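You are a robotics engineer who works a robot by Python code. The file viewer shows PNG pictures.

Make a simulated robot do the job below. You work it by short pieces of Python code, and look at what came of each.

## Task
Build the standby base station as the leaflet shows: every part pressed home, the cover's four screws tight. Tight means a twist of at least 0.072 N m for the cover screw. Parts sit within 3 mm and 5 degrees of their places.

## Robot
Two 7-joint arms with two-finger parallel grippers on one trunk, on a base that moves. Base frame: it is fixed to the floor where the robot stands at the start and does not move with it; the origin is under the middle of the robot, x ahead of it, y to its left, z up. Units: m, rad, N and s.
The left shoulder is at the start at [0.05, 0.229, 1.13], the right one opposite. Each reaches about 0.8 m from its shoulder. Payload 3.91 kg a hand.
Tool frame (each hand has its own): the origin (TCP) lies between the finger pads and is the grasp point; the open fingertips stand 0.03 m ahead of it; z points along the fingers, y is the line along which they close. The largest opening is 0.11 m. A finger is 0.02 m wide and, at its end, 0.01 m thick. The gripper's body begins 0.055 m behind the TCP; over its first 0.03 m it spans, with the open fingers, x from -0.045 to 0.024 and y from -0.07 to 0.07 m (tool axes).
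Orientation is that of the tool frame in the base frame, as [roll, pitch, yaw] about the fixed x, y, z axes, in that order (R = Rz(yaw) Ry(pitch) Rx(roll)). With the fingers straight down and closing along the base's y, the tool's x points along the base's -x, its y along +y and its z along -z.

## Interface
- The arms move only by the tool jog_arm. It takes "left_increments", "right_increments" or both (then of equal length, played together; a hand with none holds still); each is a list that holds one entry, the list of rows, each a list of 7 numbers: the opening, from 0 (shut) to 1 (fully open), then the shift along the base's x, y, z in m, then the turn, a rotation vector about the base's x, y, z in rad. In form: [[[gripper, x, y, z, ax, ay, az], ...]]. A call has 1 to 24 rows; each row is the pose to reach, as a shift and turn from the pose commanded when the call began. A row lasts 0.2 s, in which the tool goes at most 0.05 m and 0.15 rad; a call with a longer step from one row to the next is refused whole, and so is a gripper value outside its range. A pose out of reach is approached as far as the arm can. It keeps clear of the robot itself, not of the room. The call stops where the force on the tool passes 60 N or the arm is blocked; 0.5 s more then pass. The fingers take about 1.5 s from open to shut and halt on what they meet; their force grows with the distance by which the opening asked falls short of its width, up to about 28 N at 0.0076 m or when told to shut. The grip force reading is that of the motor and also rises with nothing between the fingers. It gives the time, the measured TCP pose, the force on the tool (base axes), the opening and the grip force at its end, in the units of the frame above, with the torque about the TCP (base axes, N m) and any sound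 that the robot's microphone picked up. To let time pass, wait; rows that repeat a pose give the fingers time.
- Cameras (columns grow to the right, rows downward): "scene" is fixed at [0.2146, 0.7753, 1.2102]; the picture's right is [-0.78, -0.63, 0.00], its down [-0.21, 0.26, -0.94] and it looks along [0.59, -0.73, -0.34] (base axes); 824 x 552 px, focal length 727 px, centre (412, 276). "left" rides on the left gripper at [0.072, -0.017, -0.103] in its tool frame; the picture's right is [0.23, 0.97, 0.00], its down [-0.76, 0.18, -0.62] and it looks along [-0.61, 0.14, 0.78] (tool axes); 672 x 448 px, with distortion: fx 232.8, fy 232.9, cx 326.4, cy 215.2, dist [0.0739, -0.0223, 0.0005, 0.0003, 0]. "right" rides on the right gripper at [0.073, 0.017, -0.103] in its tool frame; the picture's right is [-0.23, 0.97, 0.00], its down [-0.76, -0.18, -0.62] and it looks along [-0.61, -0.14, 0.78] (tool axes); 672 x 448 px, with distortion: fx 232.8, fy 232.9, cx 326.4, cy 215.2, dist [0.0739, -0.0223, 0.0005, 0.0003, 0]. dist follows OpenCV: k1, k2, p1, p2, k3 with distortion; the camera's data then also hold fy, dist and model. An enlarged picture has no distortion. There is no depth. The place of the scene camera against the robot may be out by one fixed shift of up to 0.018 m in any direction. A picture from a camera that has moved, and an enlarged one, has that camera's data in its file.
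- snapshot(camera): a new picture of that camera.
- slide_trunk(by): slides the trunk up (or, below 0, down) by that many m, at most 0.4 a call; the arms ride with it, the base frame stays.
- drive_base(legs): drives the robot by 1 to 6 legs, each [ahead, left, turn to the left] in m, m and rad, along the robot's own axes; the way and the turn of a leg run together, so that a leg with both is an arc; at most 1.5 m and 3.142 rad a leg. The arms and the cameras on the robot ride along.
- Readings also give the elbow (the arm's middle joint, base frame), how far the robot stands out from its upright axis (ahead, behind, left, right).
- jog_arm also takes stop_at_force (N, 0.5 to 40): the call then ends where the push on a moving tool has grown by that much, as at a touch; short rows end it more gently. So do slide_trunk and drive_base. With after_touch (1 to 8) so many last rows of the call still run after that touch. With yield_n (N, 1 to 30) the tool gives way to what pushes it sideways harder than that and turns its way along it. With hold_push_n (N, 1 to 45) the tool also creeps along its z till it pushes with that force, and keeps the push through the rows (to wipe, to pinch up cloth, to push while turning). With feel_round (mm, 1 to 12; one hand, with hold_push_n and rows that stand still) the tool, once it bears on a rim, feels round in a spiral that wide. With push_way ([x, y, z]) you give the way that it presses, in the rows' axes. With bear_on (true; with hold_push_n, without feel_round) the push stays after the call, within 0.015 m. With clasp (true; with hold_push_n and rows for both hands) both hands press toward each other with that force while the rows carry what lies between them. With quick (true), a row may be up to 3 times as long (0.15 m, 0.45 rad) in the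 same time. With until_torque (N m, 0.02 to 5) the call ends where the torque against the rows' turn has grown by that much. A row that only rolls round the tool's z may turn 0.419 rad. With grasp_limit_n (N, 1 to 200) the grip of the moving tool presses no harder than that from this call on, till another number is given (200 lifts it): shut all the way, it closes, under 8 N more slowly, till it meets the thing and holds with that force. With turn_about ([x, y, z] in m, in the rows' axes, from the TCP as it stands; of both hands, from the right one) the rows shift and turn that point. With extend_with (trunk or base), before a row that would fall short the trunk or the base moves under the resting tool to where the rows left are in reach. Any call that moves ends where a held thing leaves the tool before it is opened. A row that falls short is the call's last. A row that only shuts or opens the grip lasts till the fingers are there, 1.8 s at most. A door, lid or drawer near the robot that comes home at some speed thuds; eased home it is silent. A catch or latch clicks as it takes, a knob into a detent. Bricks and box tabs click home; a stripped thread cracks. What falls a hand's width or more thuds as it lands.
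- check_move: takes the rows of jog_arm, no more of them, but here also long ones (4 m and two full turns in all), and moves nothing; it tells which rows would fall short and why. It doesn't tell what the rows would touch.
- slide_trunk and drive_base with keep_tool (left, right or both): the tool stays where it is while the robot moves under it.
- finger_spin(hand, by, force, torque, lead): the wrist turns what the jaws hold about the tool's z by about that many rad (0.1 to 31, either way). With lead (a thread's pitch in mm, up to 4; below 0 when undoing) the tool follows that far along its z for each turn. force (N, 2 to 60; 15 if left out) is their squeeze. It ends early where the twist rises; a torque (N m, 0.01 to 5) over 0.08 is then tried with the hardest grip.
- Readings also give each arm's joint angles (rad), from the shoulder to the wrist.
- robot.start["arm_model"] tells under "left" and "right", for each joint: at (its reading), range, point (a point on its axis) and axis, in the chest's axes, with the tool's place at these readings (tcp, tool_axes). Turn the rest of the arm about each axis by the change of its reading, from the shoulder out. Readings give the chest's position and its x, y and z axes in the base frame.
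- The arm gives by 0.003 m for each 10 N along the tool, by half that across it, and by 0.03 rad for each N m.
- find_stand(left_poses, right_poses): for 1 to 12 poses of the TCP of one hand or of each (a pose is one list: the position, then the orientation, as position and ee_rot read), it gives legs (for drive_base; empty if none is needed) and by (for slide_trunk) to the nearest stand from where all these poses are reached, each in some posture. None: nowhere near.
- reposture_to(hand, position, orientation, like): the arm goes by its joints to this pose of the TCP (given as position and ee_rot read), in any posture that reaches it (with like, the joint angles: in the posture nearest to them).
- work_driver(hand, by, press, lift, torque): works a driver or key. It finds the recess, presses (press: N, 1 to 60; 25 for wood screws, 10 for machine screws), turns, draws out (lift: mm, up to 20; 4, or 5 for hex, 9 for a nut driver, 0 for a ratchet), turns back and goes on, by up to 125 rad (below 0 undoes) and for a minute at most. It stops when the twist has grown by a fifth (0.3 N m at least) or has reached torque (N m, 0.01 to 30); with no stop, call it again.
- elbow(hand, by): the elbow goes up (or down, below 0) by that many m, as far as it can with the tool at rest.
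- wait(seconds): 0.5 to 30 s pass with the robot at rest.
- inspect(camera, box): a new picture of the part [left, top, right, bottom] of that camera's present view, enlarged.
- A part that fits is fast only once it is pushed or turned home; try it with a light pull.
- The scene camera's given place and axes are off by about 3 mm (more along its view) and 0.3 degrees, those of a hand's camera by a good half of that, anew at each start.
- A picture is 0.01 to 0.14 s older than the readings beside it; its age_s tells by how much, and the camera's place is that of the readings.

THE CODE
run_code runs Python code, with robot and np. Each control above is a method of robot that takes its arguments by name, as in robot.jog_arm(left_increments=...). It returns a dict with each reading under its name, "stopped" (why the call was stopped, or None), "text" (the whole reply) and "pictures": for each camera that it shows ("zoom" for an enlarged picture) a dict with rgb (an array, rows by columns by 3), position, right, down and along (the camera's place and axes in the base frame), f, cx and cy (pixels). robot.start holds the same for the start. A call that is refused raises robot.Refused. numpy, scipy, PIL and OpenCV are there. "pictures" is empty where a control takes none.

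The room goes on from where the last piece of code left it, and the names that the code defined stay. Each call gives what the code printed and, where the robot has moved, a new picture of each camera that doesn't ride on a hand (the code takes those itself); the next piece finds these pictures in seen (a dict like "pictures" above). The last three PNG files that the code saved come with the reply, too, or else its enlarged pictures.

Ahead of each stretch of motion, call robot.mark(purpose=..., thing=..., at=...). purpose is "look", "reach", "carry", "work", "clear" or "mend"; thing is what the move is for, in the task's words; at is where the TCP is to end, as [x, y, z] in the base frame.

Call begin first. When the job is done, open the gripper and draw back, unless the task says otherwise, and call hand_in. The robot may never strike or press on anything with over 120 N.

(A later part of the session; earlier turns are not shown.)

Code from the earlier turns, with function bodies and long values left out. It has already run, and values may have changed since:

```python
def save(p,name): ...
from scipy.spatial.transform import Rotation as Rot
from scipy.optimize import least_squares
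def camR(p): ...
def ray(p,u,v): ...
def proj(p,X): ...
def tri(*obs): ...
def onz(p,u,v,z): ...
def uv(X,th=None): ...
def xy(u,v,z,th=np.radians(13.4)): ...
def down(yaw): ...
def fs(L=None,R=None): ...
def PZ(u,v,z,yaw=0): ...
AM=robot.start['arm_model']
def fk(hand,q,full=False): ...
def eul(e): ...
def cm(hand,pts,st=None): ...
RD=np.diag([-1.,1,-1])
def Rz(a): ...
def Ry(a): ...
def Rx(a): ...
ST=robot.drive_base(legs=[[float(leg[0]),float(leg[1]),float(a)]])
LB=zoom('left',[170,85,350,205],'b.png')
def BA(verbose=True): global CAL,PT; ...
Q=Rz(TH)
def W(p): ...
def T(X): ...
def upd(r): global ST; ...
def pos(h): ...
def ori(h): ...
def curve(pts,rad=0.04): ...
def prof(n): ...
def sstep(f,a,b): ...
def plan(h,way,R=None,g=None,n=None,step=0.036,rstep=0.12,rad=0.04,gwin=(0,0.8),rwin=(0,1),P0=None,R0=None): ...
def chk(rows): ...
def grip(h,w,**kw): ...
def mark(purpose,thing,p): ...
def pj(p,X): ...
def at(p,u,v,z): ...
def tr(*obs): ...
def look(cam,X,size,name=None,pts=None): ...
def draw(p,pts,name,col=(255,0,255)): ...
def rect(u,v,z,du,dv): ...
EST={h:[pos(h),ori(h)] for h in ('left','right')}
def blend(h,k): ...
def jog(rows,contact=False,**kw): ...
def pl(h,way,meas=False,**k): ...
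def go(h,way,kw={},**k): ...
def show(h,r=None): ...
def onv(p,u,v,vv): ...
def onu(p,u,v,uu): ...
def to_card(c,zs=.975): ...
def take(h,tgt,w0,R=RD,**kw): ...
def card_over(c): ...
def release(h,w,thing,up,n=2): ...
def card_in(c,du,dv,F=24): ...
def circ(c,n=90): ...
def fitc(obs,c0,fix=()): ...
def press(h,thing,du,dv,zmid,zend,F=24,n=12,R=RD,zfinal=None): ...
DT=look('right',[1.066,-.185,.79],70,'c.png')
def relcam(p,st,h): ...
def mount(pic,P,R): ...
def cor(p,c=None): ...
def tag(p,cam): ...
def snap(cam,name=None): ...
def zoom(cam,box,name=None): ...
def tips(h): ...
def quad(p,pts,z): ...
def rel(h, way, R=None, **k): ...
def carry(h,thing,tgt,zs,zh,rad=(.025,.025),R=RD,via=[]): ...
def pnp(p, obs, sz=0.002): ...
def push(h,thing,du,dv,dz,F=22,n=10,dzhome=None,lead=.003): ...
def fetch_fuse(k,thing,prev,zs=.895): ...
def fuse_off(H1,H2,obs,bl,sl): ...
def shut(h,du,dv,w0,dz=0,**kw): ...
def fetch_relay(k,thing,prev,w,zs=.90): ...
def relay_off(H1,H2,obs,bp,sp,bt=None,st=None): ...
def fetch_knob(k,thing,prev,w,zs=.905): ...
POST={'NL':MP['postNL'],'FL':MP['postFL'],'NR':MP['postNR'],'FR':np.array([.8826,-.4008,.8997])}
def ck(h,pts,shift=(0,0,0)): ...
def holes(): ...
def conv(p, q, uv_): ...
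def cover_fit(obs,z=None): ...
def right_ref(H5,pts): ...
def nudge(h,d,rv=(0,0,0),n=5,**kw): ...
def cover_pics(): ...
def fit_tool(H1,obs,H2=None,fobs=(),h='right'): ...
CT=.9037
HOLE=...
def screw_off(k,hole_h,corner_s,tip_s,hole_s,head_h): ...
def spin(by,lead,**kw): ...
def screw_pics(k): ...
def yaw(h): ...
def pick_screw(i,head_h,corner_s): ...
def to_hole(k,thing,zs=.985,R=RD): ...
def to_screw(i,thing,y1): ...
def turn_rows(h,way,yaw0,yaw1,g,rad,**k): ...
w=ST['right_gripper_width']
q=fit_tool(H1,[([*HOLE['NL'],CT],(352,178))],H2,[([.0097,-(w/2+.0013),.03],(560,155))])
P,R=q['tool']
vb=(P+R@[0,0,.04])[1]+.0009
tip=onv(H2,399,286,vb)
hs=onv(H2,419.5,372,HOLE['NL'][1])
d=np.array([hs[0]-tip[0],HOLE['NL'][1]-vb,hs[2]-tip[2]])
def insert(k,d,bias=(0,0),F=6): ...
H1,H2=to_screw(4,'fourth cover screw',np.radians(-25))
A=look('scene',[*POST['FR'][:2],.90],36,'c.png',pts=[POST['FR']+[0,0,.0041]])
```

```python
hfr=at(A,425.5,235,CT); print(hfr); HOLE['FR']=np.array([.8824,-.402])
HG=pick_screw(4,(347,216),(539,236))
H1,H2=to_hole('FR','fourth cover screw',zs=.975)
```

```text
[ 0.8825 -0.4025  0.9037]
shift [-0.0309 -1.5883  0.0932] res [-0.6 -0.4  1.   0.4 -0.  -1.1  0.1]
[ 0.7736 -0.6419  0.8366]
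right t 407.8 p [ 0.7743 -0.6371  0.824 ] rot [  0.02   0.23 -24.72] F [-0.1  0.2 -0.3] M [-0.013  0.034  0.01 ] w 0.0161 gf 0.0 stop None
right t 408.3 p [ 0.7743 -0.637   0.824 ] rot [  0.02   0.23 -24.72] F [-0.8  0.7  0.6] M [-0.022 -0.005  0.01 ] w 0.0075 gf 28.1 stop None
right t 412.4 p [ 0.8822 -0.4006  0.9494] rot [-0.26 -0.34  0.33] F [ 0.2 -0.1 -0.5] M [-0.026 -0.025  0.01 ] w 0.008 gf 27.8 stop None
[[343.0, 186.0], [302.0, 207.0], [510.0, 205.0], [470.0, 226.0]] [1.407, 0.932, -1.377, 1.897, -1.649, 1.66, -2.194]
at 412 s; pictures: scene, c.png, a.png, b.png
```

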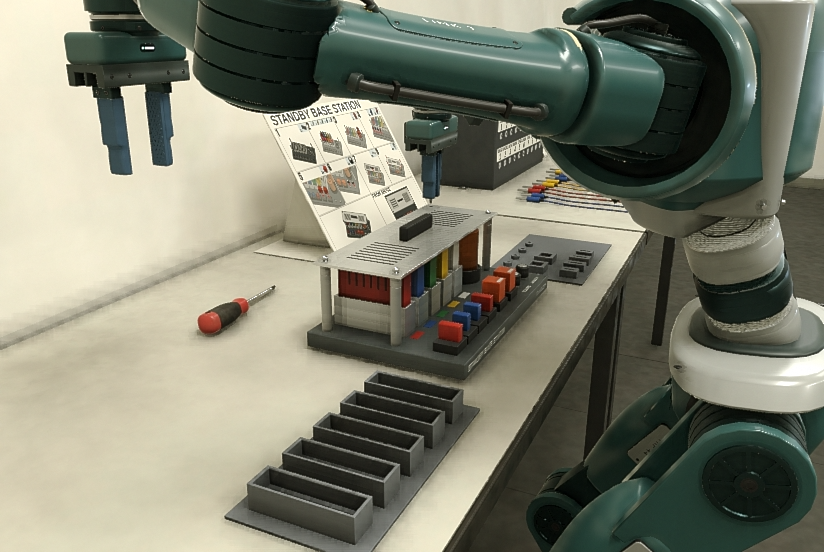

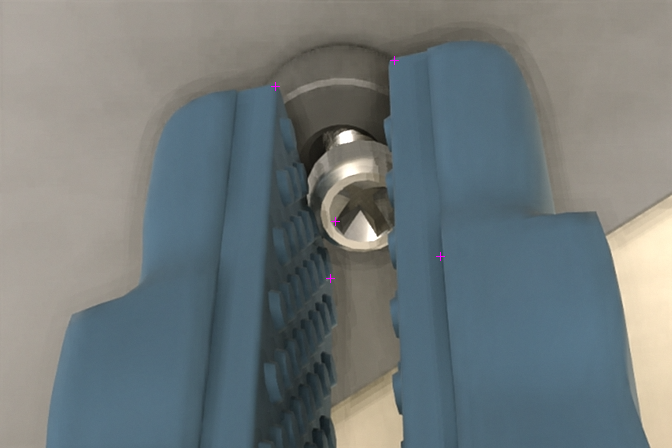

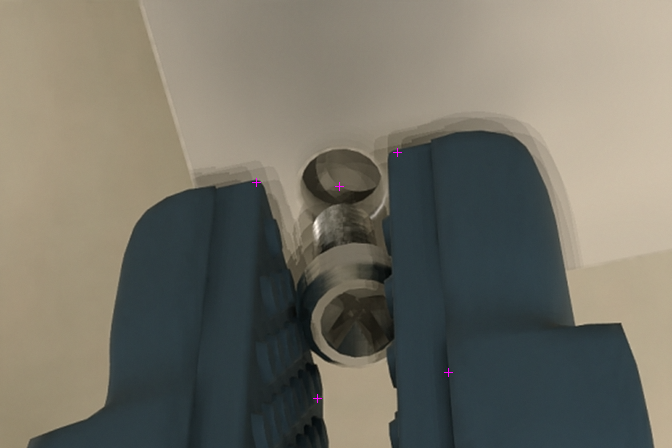

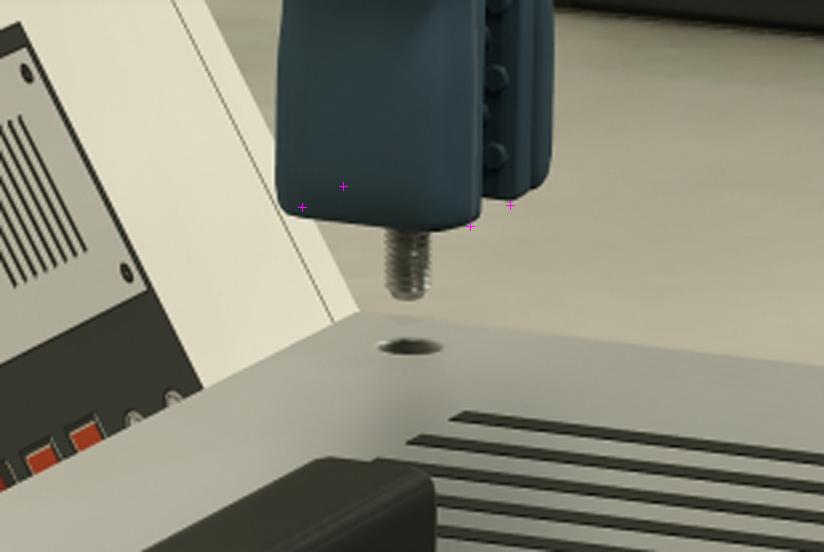

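```python
w=ST['right_gripper_width']
q=fit_tool(H1,[([*HOLE['FR'],CT],(344,186))],H2,[([.0097,-(w/2+.0013),.03],(515,198))]); P,R=q['tool']
vb=(P+R@[0,0,.04])[1]-.0004; tip=onv(H2,408,295,vb); hs=onv(H2,410,346,HOLE['FR'][1]); print(P,tip,hs)
d=np.array([hs[0]-tip[0],HOLE['FR'][1]-vb,hs[2]-tip[2]]); print(d)
if np.abs(d[:2]).max()<.003: H1,H2=insert('FR',d,(.0002,.0005))
```

```text
shift [-0.4529 -0.278   0.7625] res [ 0.   0.  -0.1  0.1 -0.3 -0.2  0.5]
[ 0.8817 -0.4008  0.9502] [ 0.8823 -0.4014  0.9096] [ 0.8822 -0.402   0.9039]
[-0.0001 -0.0006 -0.0057]
right t 414.7 p [ 0.8806 -0.402   0.9406] rot [-0.26 -0.34  0.33] F [-0.3  0.8  0.8] M [-0.006  0.063  0.02 ] w 0.008 gf 27.7 stop stopped in row 9 (right hand): the force on the tool changed by as much as was asked; the commanded pose now lies on the row's line, as far along as the tool got
    stopped in row 9 (right hand): the force on the tool changed by as much as was asked; the commanded pose now lies on the row's line, as far along as the tool got
[-0.0016 -0.0015 -0.0088]
[[361.0, 265.0], [320.0, 287.0], [528.0, 285.0], [488.0, 307.0]] [[409.0, 348.0], [409.0, 311.0]]
at 415 s; pictures: scene, a.png, b.png
```

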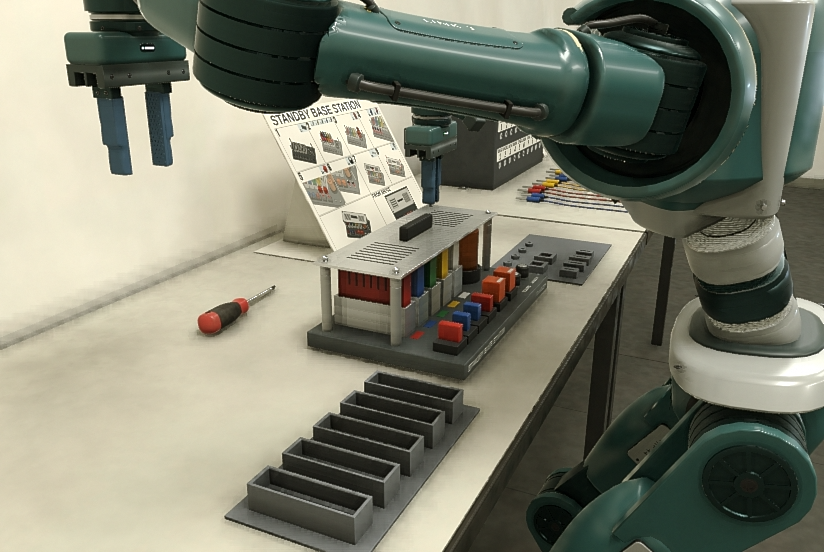

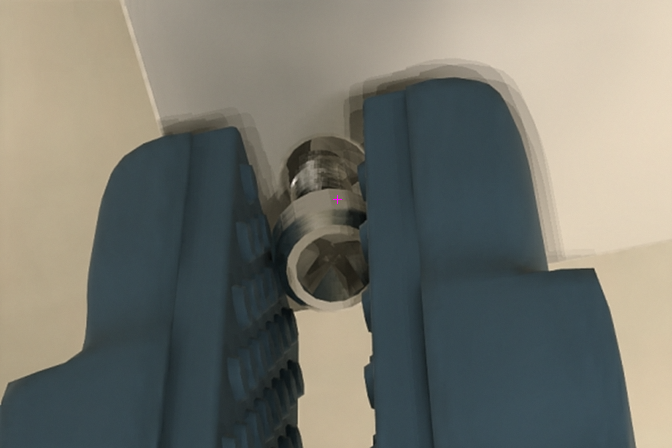

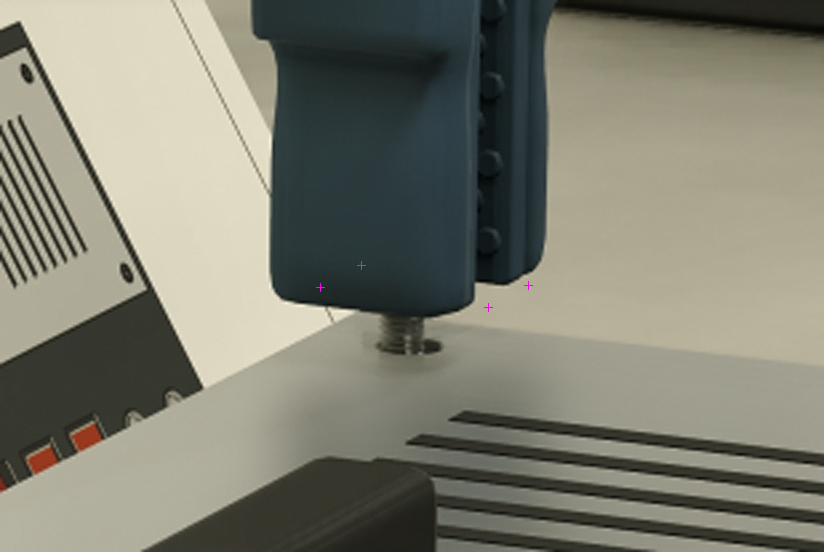

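```python
p=pos('right')
rel('right',[p+[-.0008,.0009,-.0003],p+[-.0008,.0009,-.0075]],n=8,rad=.0002,kw=dict(stop_at_force=6)); print(pos('right')-p)
H1,H2=screw_pics('FR')
```

```text
right t 416.9 p [ 0.8821 -0.4004  0.9363] rot [-0.26 -0.34  0.33] F [-0.1 -0.2  0.6] M [-0.007 -0.029  0.03 ] w 0.0078 gf 27.8 stop stopped in row 8 (right hand): the force on the tool changed by as much as was asked; the commanded pose now lies on the row's line, as far along as the tool got
    stopped in row 8 (right hand): the force on the tool changed by as much as was asked; the commanded pose now lies on the row's line, as far along as the tool got
[ 0.0015  0.0016 -0.0043]
[[341.0, 307.0], [301.0, 328.0], [507.0, 327.0], [468.0, 348.0]] [[409.0, 348.0], [409.0, 311.0]]
at 417 s; pictures: scene, a.png, b.png
```

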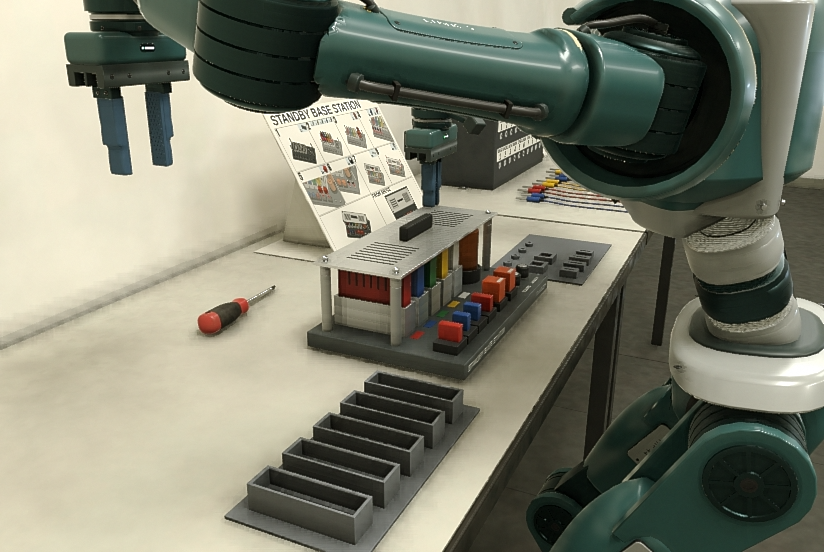

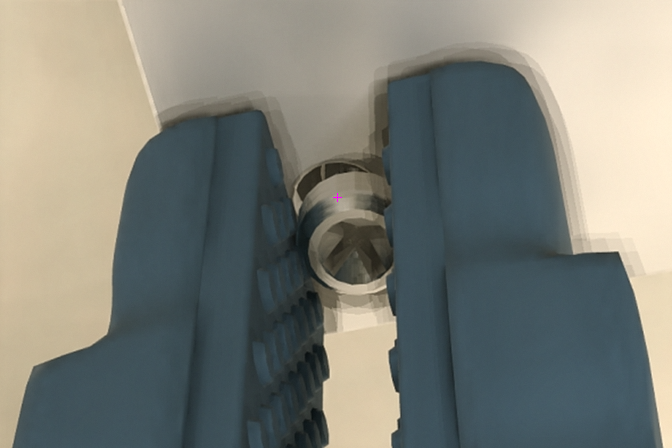

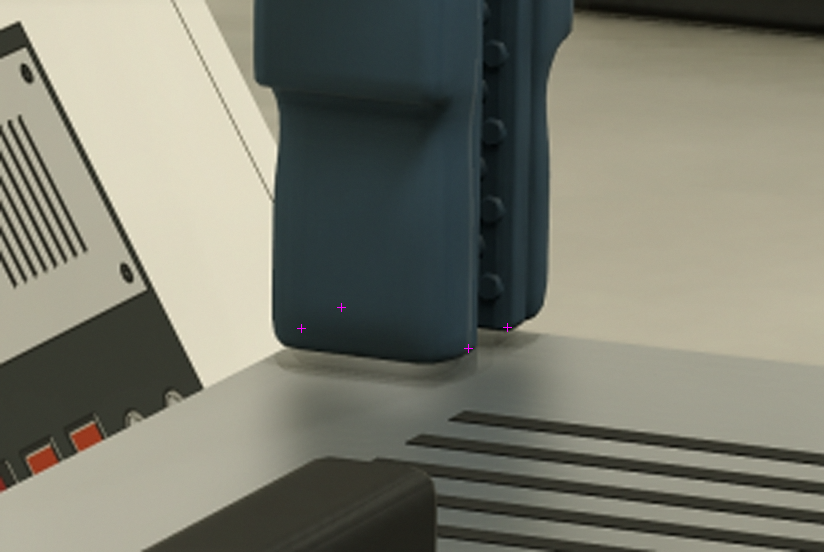

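```python
mark('work','fourth cover screw',pos('right'))
r=spin(7,0.3)
H1,H2=screw_pics('FR'); print(np.degrees(yaw('right')))
DL=look('left',[1.08,-.11,.79],150,'c.png')
```

```text
right t 433.6 p [ 0.8825 -0.4009  0.9344] rot [ -0.33   0.17 138.52] F [ 0.5 -0.1 -0.3] M [-0.005  0.022 -0.01 ] w 0.0148 gf 0.0 stop None
    fingers rolled: 6.999 | strokes: 3
[1.133, 0.874, -1.075, 1.888, -1.798, 1.796, 1.646]
[[366.0, 371.0], [516.0, 357.0], [292.0, 330.0], [440.0, 316.0]] [[409.0, 348.0], [409.0, 311.0]]
138.52506803858967
at 434 s; pictures: scene, a.png, b.png, c.png
```

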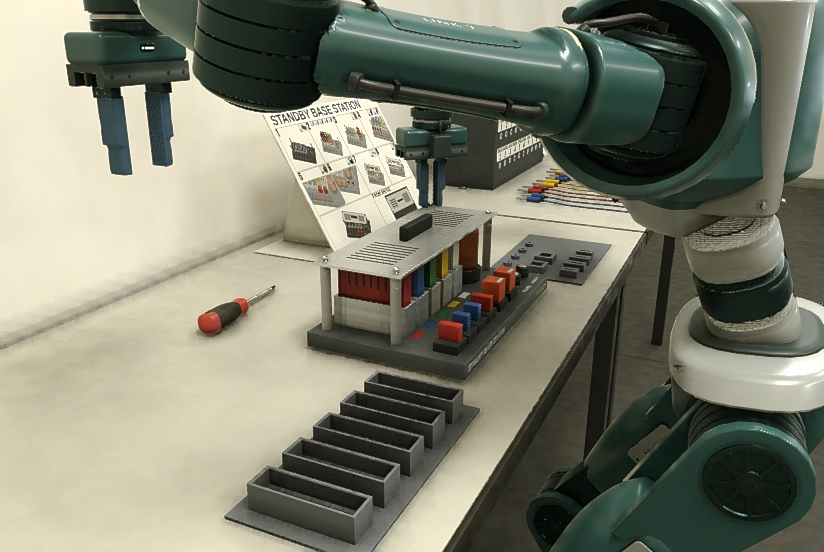

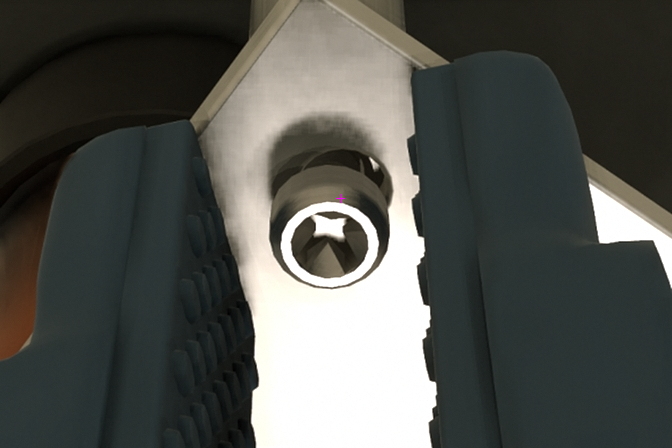

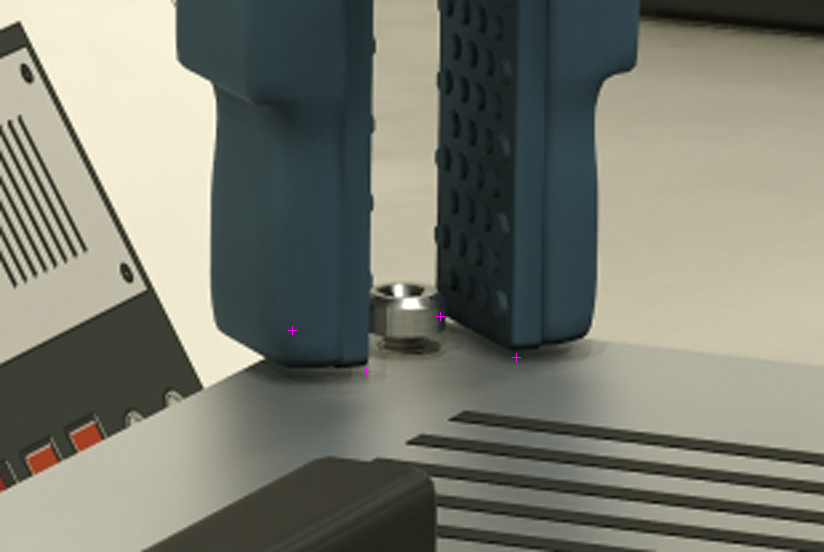

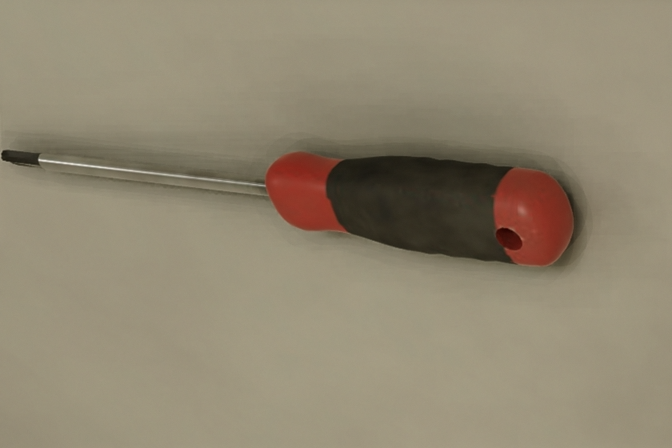

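```python
DS=look('scene',[1.08,-.11,.79],110,'a.png')
DS2=look('scene',[1.08,-.06,.795],66,'b.png')
```

```text
at 434 s; pictures: a.png, b.png
```

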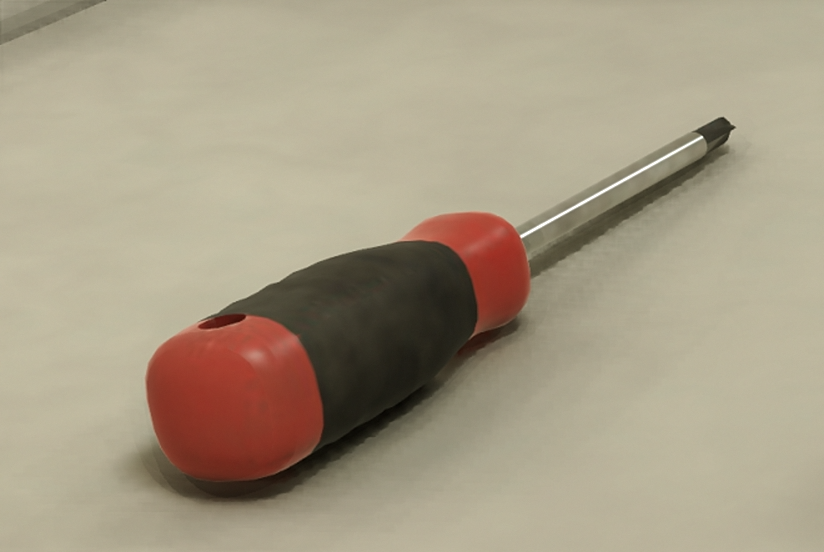

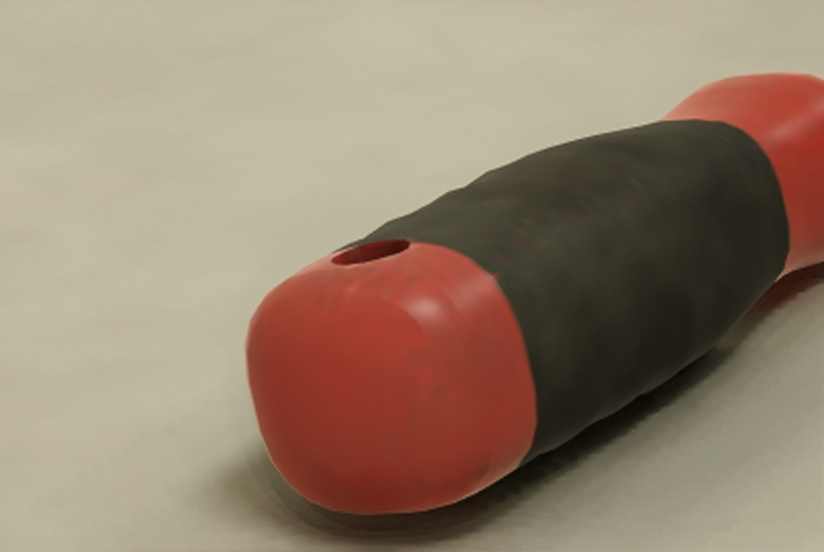

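```python
tip=tr((DT,62,358),(DS,733,126)); print('tip',tip)
bd=tr((DT,185,337),(DL,40,159),(DS,703,142)); print('border',bd)
print('hole',tr((DL,509,238),(LB,543,389),(DS,223,321)))
def plane(p,a,b):
    o,d1=ray(cor(p),*a); _,d2=ray(cor(p),*b); n=np.cross(d1,d2); n=T(n/np.linalg.norm(n)); return n,n@T(o)
pls=[plane(DL,(40,159),(266,189)),plane(DS,(703,142),(522,247)),plane(DT,(185,337),(630,228)),plane(LB,(257,337),(371,349))]
def axis_at(v):
    A=np.array([[n[0],n[2]] for n,c in pls]); b=np.array([c-n[1]*v for n,c in pls]); s=np.linalg.lstsq(A,b,rcond=None)[0]; return np.array([s[0],v,s[1]]),np.round((A@s-b)*1000,1)
for v in (-.22,-.13,-.08,-.02): print(axis_at(v))
for nm,px in (('junction',(371,349)),('red/black',(417,355)),('black/red',(541,369)),('butt',(573,370))):
    print(nm,at(LB,*px,.794))
for x,(y0,y1) in {385:(324,376),415:(328,377),470:(326,394),510:(331,399),545:(335,402),562:(339,399)}.items():
    a=at(LB,x,y0,.794); b=at(LB,x-4,y1,.794); print(np.round((a+b)/2,4),np.linalg.norm(a-b)*np.cos(np.arctan2(.26,.395)))
```

```text
tip (array([ 1.0821, -0.2222,  0.7856]), array([0.0006, 0.0006]))
border (array([ 1.0786, -0.2068,  0.7888]), array([0.0015, 0.0014, 0.0016]))
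hole (array([ 1.0608, -0.0334,  0.8115]), array([0.0007, 0.0005, 0.0004]))
(array([ 1.0827, -0.22  ,  0.7859]), array([ 1.8,  0.9, -1. , -1.6]))
(array([ 1.0728, -0.13  ,  0.7884]), array([ 0.7,  0.5, -0.7, -0.4]))
(array([ 1.0673, -0.08  ,  0.7899]), array([ 0.1,  0.2, -0.6,  0.3]))
(array([ 1.0607, -0.02  ,  0.7916]), array([-0.7, -0.1, -0.4,  1.2]))
junction [ 1.0689 -0.1214  0.794 ]
red/black [ 1.067  -0.0982  0.794 ]
black/red [ 1.0607 -0.0349  0.794 ]
butt [ 1.0575 -0.0187  0.794 ]
[ 1.0684 -0.1154  0.794 ] 0.025798022830187634
[ 1.0663 -0.1004  0.794 ] 0.02432259628219881
[ 1.0646 -0.0724  0.794 ] 0.033853609443275
[ 1.0628 -0.0519  0.794 ] 0.03401163918704719
[ 1.0607 -0.0339  0.794 ] 0.033623865631839826
[ 1.0589 -0.0253  0.794 ] 0.03011482692662465
at 434 s; pictures: none, as the robot has not moved
```

```python
DTIP=np.array([1.0821,-.2222,.7852]); DBUT=np.array([1.0582,-.0187,.7965]); DD=(DBUT-DTIP)/np.linalg.norm(DBUT-DTIP); DLEN=np.linalg.norm(DBUT-DTIP); print(DD,DLEN)
def frame(x,z):
    x=np.array(x,float); x/=np.linalg.norm(x); z=np.array(z,float); z-=x*(z@x); z/=np.linalg.norm(z); return np.c_[x,np.cross(z,x),z]
def rpick(phi): return frame(-DD,[np.sin(phi),0,-np.cos(phi)])
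def rhand(psi,el=0): 
    z=np.array([np.cos(psi)*np.cos(el),np.sin(psi)*np.cos(el),-np.sin(el)]); x=np.array([0,0,-1.]); x=x-z*(x@z); return frame(x,z)
def seg(h,poses,n_each=3,start=None):
    # long check rows through poses, slerped
    P0,R0=EST[h]; rows=[]; Pa,Ra=P0,R0
    for P,R in poses:
        rv=Rot.from_matrix(R@Ra.T).as_rotvec()
        for k in range(1,n_each+1):
            Pk=Pa+(np.array(P)-Pa)*k/n_each; Rk=Rot.from_rotvec(rv*k/n_each).as_matrix()@Ra
            rows.append([.3]+[float(x) for x in W(Pk-P0)]+[float(x) for x in W(Rot.from_matrix(Rk@R0.T).as_rotvec())])
        Pa,Ra=np.array(P),R
    return rows
GP=DTIP+DD*.113
for phi in (0,5,8):
    Rp=rpick(np.radians(phi)); Pp=GP-Rp[:,2]*.0235
    print(phi,Pp,chk({'left':seg('left',[(Pp-Rp[:,2]*.1,Rp),(Pp,Rp)])}))
Rp=rpick(np.radians(6)); Pp=GP-Rp[:,2]*.0235
for psi in (30,0,-30,-60,-90):
    for H in ([.98,-.02,1.0],[.92,.0,1.02],[.90,-.10,1.08]):
        print(psi,H,chk({'left':seg('left',[(Pp-Rp[:,2]*.1,Rp),(Pp+[-.03,.02,.18],Rp),(np.array(H),rhand(np.radians(psi)))],4)}))
```

```text
[-0.1165  0.9917  0.0551] 0.20521001437551728
0 [ 1.0691 -0.1114  0.8149] left hand would fall short: row 4, 5, 6 (row 4: the arm is stretched; short by 0.023 m and 0.0 rad; the last pose is in reach with the trunk moved by -0.1 m; with extend_with the robot looks for a place from which the rows are in reach)
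5 [ 1.0671 -0.1117  0.8148] every row is in reach
8 [ 1.0659 -0.1118  0.8147] every row is in reach
30 [0.98, -0.02, 1.0] every row is in reach
30 [0.92, 0.0, 1.02] every row is in reach
30 [0.9, -0.1, 1.08] every row is in reach
0 [0.98, -0.02, 1.0] left hand would fall short: row 12 (row 12: joint 3, 5 at its end (1 is at the shoulder); short by 0.011 m and 0.244 rad; another posture of the arm reaches the last pose; with extend_with the robot looks for a place from which the rows are in reach)
0 [0.92, 0.0, 1.02] left hand would fall short: row 12 (row 12: joint 3, 5 at its end (1 is at the shoulder); short by 0.019 m and 0.262 rad; another posture of the arm reaches the last pose; with extend_with the robot looks for a place from which the rows are in reach)
0 [0.9, -0.1, 1.08] every row is in reach
-30 [0.98, -0.02, 1.0] left hand would fall short: row 11, 12 (row 11: joint 3, 5 at its end (1 is at the shoulder); short by 0.008 m and 0.175 rad; another posture of the arm reaches the last pose; with extend_with the robot looks for a place from which the rows are in reach)
-30 [0.92, 0.0, 1.02] left hand would fall short: row 11, 12 (row 11: joint 3, 5 at its end (1 is at the shoulder); short by 0.012 m and 0.192 rad; another posture of the arm reaches the last pose; with extend_with the robot looks for a place from which the rows are in reach)
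-30 [0.9, -0.1, 1.08] left hand would fall short: row 12 (row 12: joint 3, 5 at its end (1 is at the shoulder); short by 0.033 m and 0.541 rad; another posture of the arm reaches the last pose; with extend_with the robot looks for a place from which the rows are in reach)
-60 [0.98, -0.02, 1.0] every row is in reach
-60 [0.92, 0.0, 1.02] every row is in reach
-60 [0.9, -0.1, 1.08] left hand would fall short: row 11 (row 11: joint 5 at its end (1 is at the shoulder); short by 0.019 m and 0.349 rad; another posture of the arm reaches the last pose; with extend_with the robot looks for a place from which the rows are in reach)
-90 [0.98, -0.02, 1.0] left hand would fall short: row 9, 10, 11, 12 (row 9: the arm is stretched; short by 0.006 m and 0.227 rad; another posture of the arm reaches the last pose; with extend_with the robot looks for a place from which the rows are in reach)
-90 [0.92, 0.0, 1.02] left hand would fall short: row 10, 11, 12 (row 10: joint 6 at its end (1 is at the shoulder); short by 0.037 m and 0.855 rad; another posture of the arm reaches the last pose; with extend_with the robot looks for a place from which the rows are in reach)
-90 [0.9, -0.1, 1.08] left hand would fall short: row 10, 11, 12 (row 10: joint 6 at its end (1 is at the shoulder); short by 0.04 m and 0.855 rad; another posture of the arm reaches the last pose; with extend_with the robot looks for a place from which the rows are in reach)
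at 434 s; pictures: scene
```

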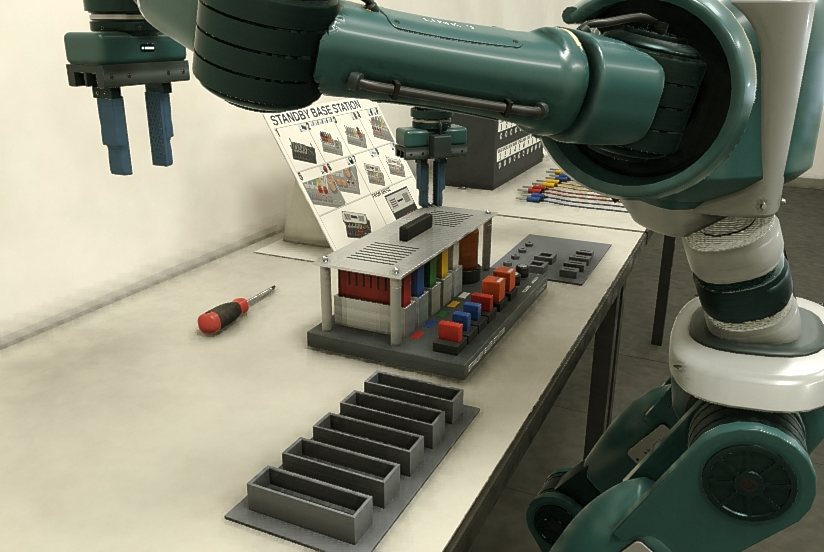

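```python
def vpose(alpha,beta=0):
    D=Rz(beta)@np.array([0,-np.sin(alpha),np.cos(alpha)]); RLh=frame(-D,Rz(beta)@np.array([0,-np.cos(alpha),-np.sin(alpha)])); RRh=frame(Rz(beta)@np.array([-1.,0,0]),-D); return D,RLh,RRh
Rp=rpick(np.radians(6)); Pp=GP-Rp[:,2]*.0235
def ik_track(h,poses,q0,steps=12):
    m=AM[h]; lo,hi=np.array(m['range']).T; Rc=np.array(ST['chest axes']).T; c=np.array(ST['chest position']); q=np.array(q0,float); out=[]
    Tt,Rt=fk(h,q); Pa=T(Rc@Tt+c); Ra=Q.T@Rc@Rt
    for P,R in poses:
        rv=Rot.from_matrix(R@Ra.T).as_rotvec()
        for k in range(1,steps+1):
            Pk=Rc.T@(W(Pa+(np.array(P)-Pa)*k/steps)-c); Rk=Rc.T@Q@Rot.from_rotvec(rv*k/steps).as_matrix()@Ra; qp=q.copy()
            def res(x):
                t,r=fk(h,x); return np.r_[(t-Pk)*100,Rot.from_matrix(r@Rk.T).as_rotvec()*30,(x-qp)*.1]
            q=least_squares(res,np.clip(q,lo+.06,hi-.06),bounds=(lo+.05,hi-.05)).x
        out.append((np.round(q,2),np.round(np.abs(res(q)[:6]).max(),2))); Pa,Ra=np.array(P),R
    return out
yR=yaw('right'); pR=pos('right')
for al,be,H in ((40,0,[.90,-.10,1.06]),(45,0,[.90,-.10,1.06]),(40,15,[.90,-.10,1.06]),(40,0,[.88,-.14,1.06])):
    D,RLh,RRh=vpose(np.radians(al),np.radians(be)); H=np.array(H)
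    PLh=H-RLh[:,2]*.0235; PRh=H+D*.057
    Lp=[(Pp-Rp[:,2]*.1,Rp),(Pp,Rp),(Pp+[-.03,.02,.17],Rp),((Pp+[-.03,.02,.17]+PLh)/2,Rz(1.5)@Rp),(PLh,RLh),(PLh,RLh),(PLh,RLh)]
    Rr=[(pR+[0,0,.06],Rz(yR+1)@RD),(pR+[0,0,.12],Rz(yR+2.5)@RD),([.88,-.36,1.12],RD),([.88,-.36,1.12],RD),(PRh+D*.1,RRh),(PRh+D*.05,RRh),(PRh,RRh)]
    print(al,be,chk({'left':seg('left',Lp,3),'right':seg('right',Rr,3)}))
    print(ik_track('left',Lp[:5],ST['left_joint angles'],6)[-2:],ik_track('right',Rr,ST['right_joint angles'],4)[-1])
```

```text
40 0 left hand would fall short: row 12, 13, 14, 15, 16, 17, 18, 19, 20, 21 (row 12: joint 7 at its end (1 is at the shoulder); short by 0.011 m and 2.304 rad; another posture of the arm reaches the last pose; with extend_with the robot looks for a place from which the rows are in reach)
right hand would fall short: row 8, 9, 10, 11, 12, 13, 14, 15, 16, 17, 18, 19, 20, 21 (row 8: joint 3, 7 at its end (1 is at the shoulder); short by 0.005 m and 1.239 rad; another posture of the arm reaches the last pose; with extend_with the robot looks for a place from which the rows are in reach)
[(array([ 1.68,  0.27, -1.5 ,  1.23, -1.52,  1.82,  1.  ]), np.float64(0.0)), (array([ 1.44,  0.85, -1.23,  1.79, -1.07,  1.13,  2.43]), np.float64(0.0))] (array([ 1.51,  0.44, -1.16,  1.65, -1.35,  1.3 , -1.93]), np.float64(0.0))
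45 0 left hand would fall short: row 12, 13, 14, 15, 16, 17, 18, 19, 20, 21 (row 12: joint 7 at its end (1 is at the shoulder); short by 0.011 m and 2.304 rad; another posture of the arm reaches the last pose; with extend_with the robot looks for a place from which the rows are in reach)
right hand would fall short: row 8, 9, 10, 11, 12, 13, 14, 15, 16, 17, 18, 19, 20, 21 (row 8: joint 3, 7 at its end (1 is at the shoulder); short by 0.005 m and 1.239 rad; another posture of the arm reaches the last pose; with extend_with the robot looks for a place from which the rows are in reach)
[(array([ 1.68,  0.27, -1.5 ,  1.22, -1.52,  1.82,  1.  ]), np.float64(0.0)), (array([ 1.49,  0.82, -1.25,  1.78, -1.12,  1.19,  2.49]), np.float64(0.0))] (array([ 1.46,  0.48, -1.14,  1.69, -1.34,  1.23, -1.96]), np.float64(0.0))
40 15 left hand would fall short: row 12, 13, 14, 15, 16, 17, 18, 19, 20, 21 (row 12: joint 7 at its end (1 is at the shoulder); short by 0.011 m and 2.286 rad; another posture of the arm reaches the last pose; with extend_with the robot looks for a place from which the rows are in reach)
right hand would fall short: row 8, 9, 10, 11, 12, 13, 14, 15, 16, 17, 18, 19, 20, 21 (row 8: joint 3, 7 at its end (1 is at the shoulder); short by 0.005 m and 1.239 rad; another posture of the arm reaches the last pose; with extend_with the robot looks for a place from which the rows are in reach)
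[(array([ 1.68,  0.28, -1.5 ,  1.24, -1.51,  1.82,  1.01]), np.float64(0.0)), (array([ 1.45,  0.93, -1.25,  1.97, -1.29,  0.97,  2.81]), np.float64(0.0))] (array([ 1.5 ,  0.35, -1.13,  1.45, -1.23,  1.45, -2.27]), np.float64(0.0))
40 0 left hand would fall short: row 12, 13, 14, 15, 16, 17, 18, 19, 20, 21 (row 12: joint 7 at its end (1 is at the shoulder); short by 0.012 m and 2.269 rad; another posture of the arm reaches the last pose; with extend_with the robot looks for a place from which the rows are in reach)
right hand would fall short: row 8, 9, 10, 11, 12, 13, 14, 15, 16, 17, 18, 19, 20, 21 (row 8: joint 3, 7 at its end (1 is at the shoulder); short by 0.005 m and 1.239 rad; another posture of the arm reaches the last pose; with extend_with the robot looks for a place from which the rows are in reach)
[(array([ 1.68,  0.24, -1.5 ,  1.24, -1.51,  1.82,  1.05]), np.float64(0.0)), (array([ 1.44,  0.78, -1.23,  1.87, -1.15,  1.07,  2.58]), np.float64(0.0))] (array([ 1.5 ,  0.58, -1.14,  1.79, -1.31,  1.31, -1.92]), np.float64(0.0))
at 434 s; pictures: scene
```

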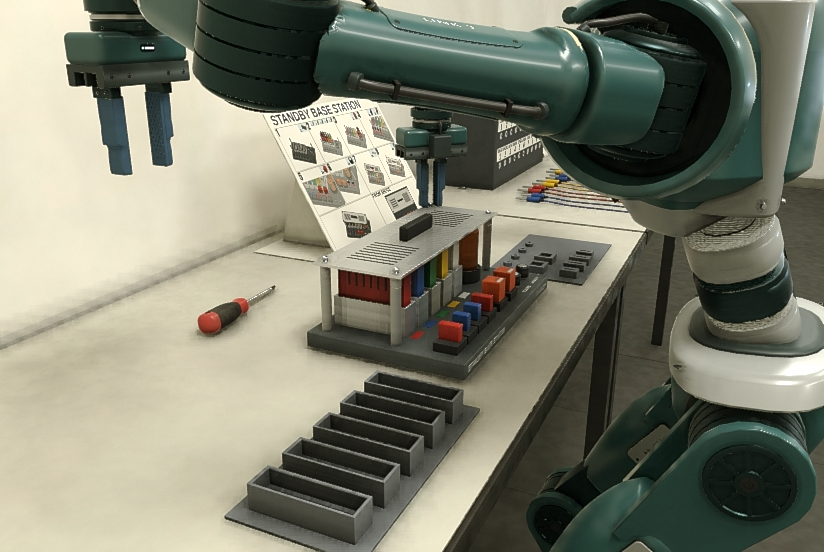

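```python
def unwrap(rows):
    prev=np.zeros(3)
    for r in rows:
        v=np.array(r[4:]); n=np.linalg.norm(v)
        if n>1e-6:
            v2=v*(1-2*np.pi/n)
            if np.linalg.norm(v2-prev)<np.linalg.norm(v-prev): v=v2
        r[4:]=[float(x) for x in v]; prev=v
    return rows
for al,be,H in ((40,0,[.90,-.10,1.06]),(40,-10,[.90,-.10,1.06]),(40,0,[.90,-.12,1.04])):
    D,RLh,RRh=vpose(np.radians(al),np.radians(be)); H=np.array(H)
    PLh=H-RLh[:,2]*.0235; PRh=H+D*.057
    Lp=[(Pp-Rp[:,2]*.1,Rp),(Pp,Rp),(Pp+[-.03,.02,.17],Rp),((Pp+[-.03,.02,.17]+PLh)/2,Rz(1.5)@Rp),(PLh,RLh),(PLh,RLh),(PLh,RLh)]
    Rr=[(pR+[0,0,.06],Rz(yR+1)@RD),(pR+[0,0,.12],Rz(yR+2.5)@RD),([.88,-.36,1.12],RD),([.88,-.36,1.12],RD),(PRh+D*.1,RRh),(PRh+D*.05,RRh),(PRh,RRh)]
    print(al,be,chk({'left':unwrap(seg('left',Lp,3)),'right':unwrap(seg('right',Rr,3))}))
zz=CT+.004+.006+.17
print(chk({'right':unwrap(seg('right',[(pR+[0,0,.06],Rz(yR+1)@RD),(pR+[0,0,.12],Rz(yR+2.5)@RD),([*HOLE['FR'],zz],RD),([*HOLE['NR'],zz+.02],RD),([*HOLE['NR'],zz],RD),([*HOLE['NL'],zz+.02],RD),([*HOLE['FL'],zz+.02],RD)],3))}))
```

```text
40 0 every row is in reach
40 -10 every row is in reach
40 0 every row is in reach
every row is in reach
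at 434 s; pictures: scene
```

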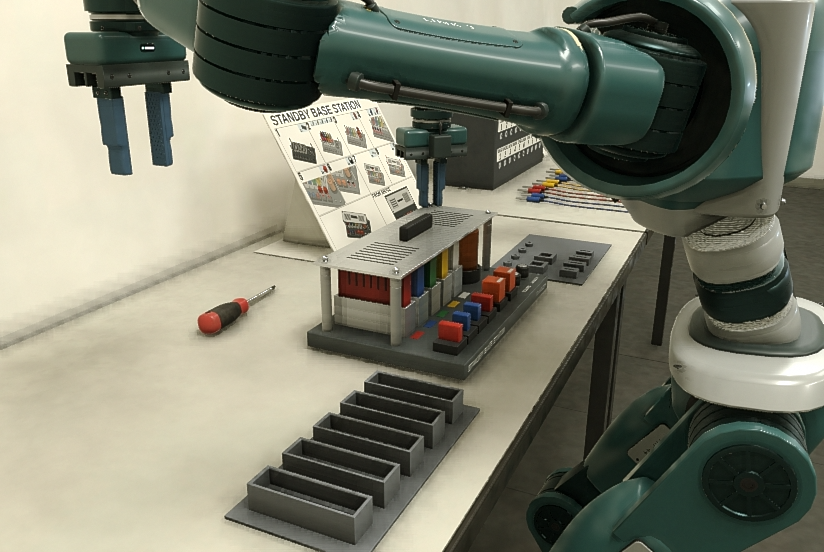

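```python
p=pos('right'); mark('clear','fourth cover screw',[.88,-.38,1.12])
y0=yaw('right')-2*np.pi
rows={'right':turn_rows('right',[[p[0],p[1],1.0],[.88,-.38,1.12]],y0,y0+3.45,.056/.11,[.04],gwin=(.3,.8))}
assert 'every row' in chk(rows); jog(rows)
mark('reach','screwdriver',Pp)
go('left',[Pp-Rp[:,2]*.14,Pp-Rp[:,2]*.045],R=Rp,g=.044/.11,rad=.05,step=.03,rwin=(0,.85))
print(ST['left_joint angles'],ST['chest position'])
ax=[DTIP+DD*s for s in (0,.05,.101,.113,.125,.188,.205)]
H1=look('left',GP,280,'a.png',pts=ax)
H2=look('scene',GP+[0,0,.01],110,'b.png',pts=ax+tips('left'))
```

```text
right t 438.8 p [ 0.8786 -0.3798  1.1205] rot [  0.09   0.33 -23.63] F [-0.5  0.1  0.8] M [-0.01   0.044  0.01 ] w 0.0568 gf 0.0 stop None
left t 443.4 p [ 1.0622 -0.1146  0.8581] rot [-1.73 -7.61 95.76] F [-0.4 -0.1 -0.1] M [ 0.003 -0.032 -0.02 ] w 0.0448 gf 0.0 stop None
[1.419, -0.023, -1.625, 0.623, -1.735, 1.384, -0.798] [0.4692, -0.0609, 1.1405]
at 443 s; pictures: scene, a.png, b.png
```

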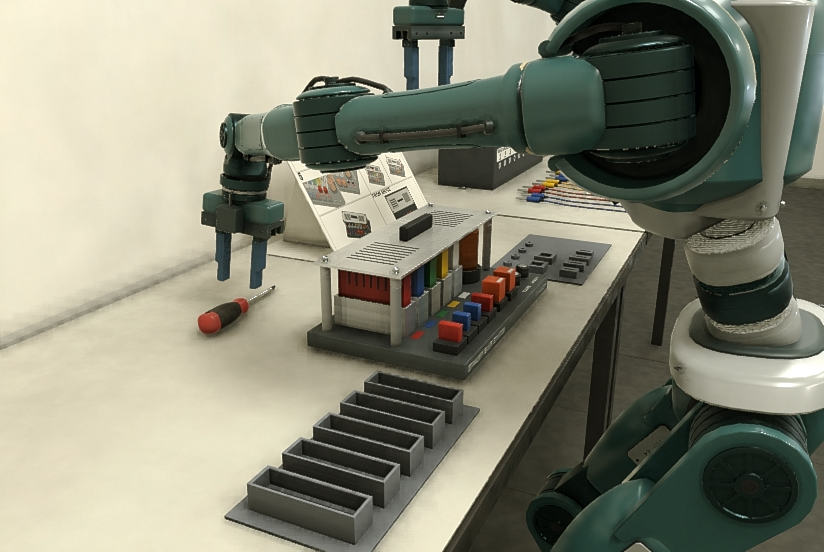

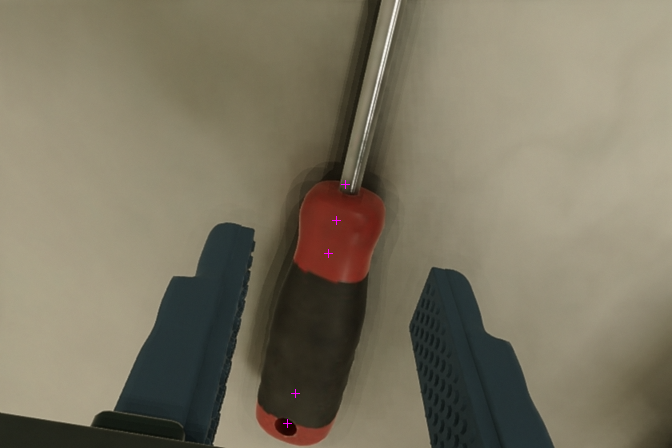

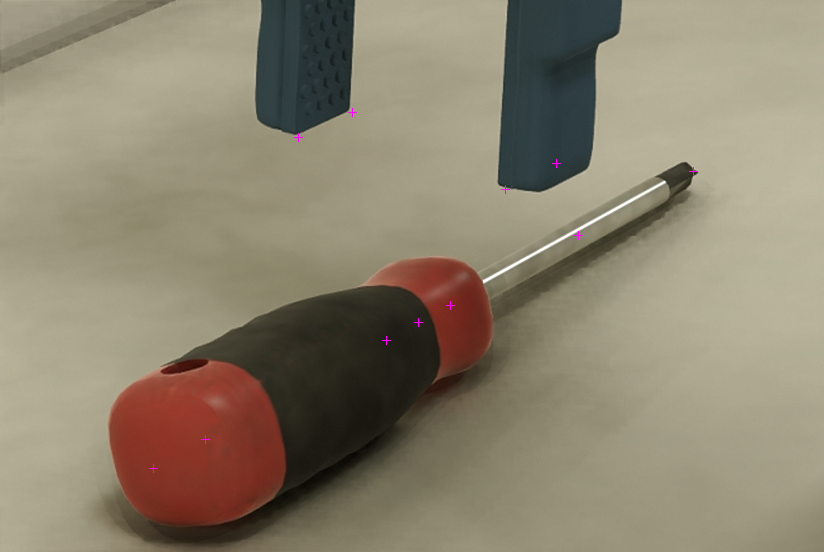

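```python
Pp=GP-Rp[:,2]*.0235+[-.0012,0,.0015]
rel('left',[Pp],R=Rp,g=.040/.11,n=6,kw=dict(stop_at_force=5))
H2=look('scene',GP+[0,0,.01],110,'b.png',pts=ax+tips('left'))
H1=look('left',GP,280,'a.png',pts=ax)
```

```text
left t 445.5 p [ 1.0671 -0.1114  0.8165] rot [-1.58 -7.39 96.18] F [0.3 0.5 0.8] M [ 0.022  0.005 -0.01 ] w 0.0408 gf 0.1 stop None
at 446 s; pictures: scene, b.png, a.png
```

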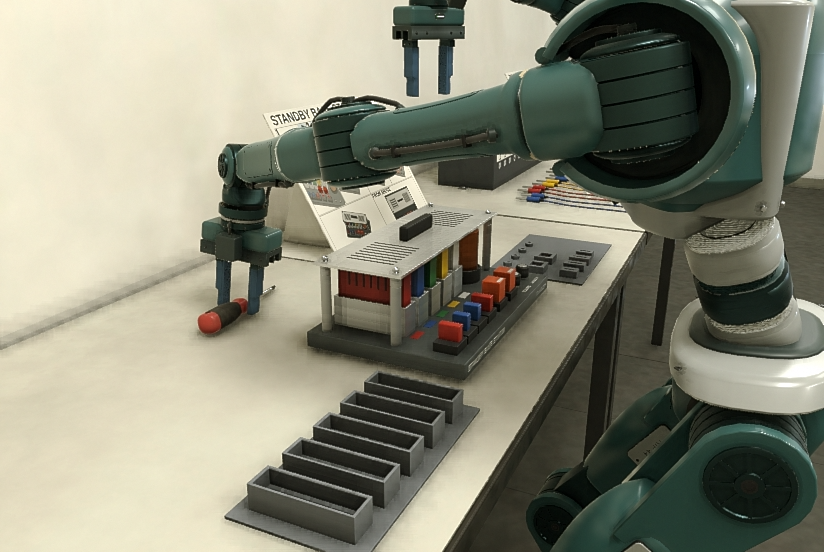

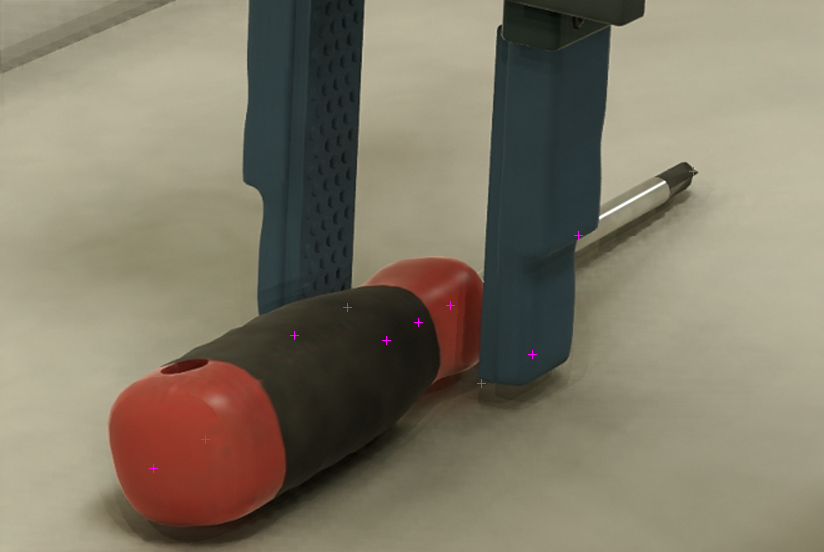

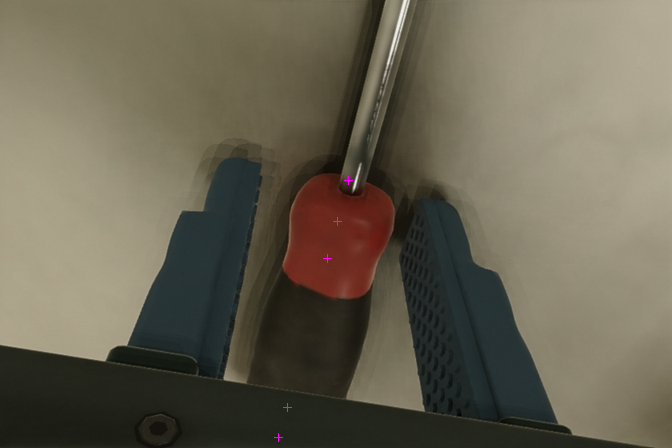

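```python
shut('left',-.0013,0,.034,dz=-.001)
assert .02<ST['left_gripper_width']<.036
PICKP,PICKR=pos('left').copy(),ori('left').copy(); PICK_EST=[EST['left'][0].copy(),EST['left'][1].copy()]
HG=look('left',GP,280,'c.png',pts=ax)
D,RLh,RRh=vpose(np.radians(40),0); HH=np.array([.90,-.10,1.055]); PLh=HH-RLh[:,2]*.0235
mark('carry','screwdriver',PLh)
go('left',[PICKP+[-.004,0,.06],PICKP+[-.03,.01,.15]],step=.028,rad=.03)
def drv_pts(h,x0,dirv,ss=(0,.05,.101,.125,.188,.205)): return [pos(h)+ori(h)@(np.array(x0)+np.array(dirv)*s) for s in ss]
H1=look('left',pos('left')+ori('left')@[.03,0,.0235],420,'a.png',pts=drv_pts('left',[.113,0,.0235],[-1,0,0]))
H2=look('scene',pos('left')+ori('left')@[0,0,.0235],130,'b.png',pts=drv_pts('left',[.113,0,.0235],[-1,0,0]))
```

```text
left t 446.2 p [ 1.0666 -0.1111  0.8154] rot [-1.88 -7.55 96.28] F [1.7 0.8 2.2] M [ 0.015 -0.065  0.   ] w 0.0271 gf 28.1 stop None
left t 448.0 p [ 1.0375 -0.1008  0.9642] rot [-1.9  -7.37 96.24] F [-0.1 -0.1 -1.5] M [-0.046  0.021 -0.01 ] w 0.0271 gf 27.7 stop None
at 448 s; pictures: scene, c.png, a.png, b.png
```

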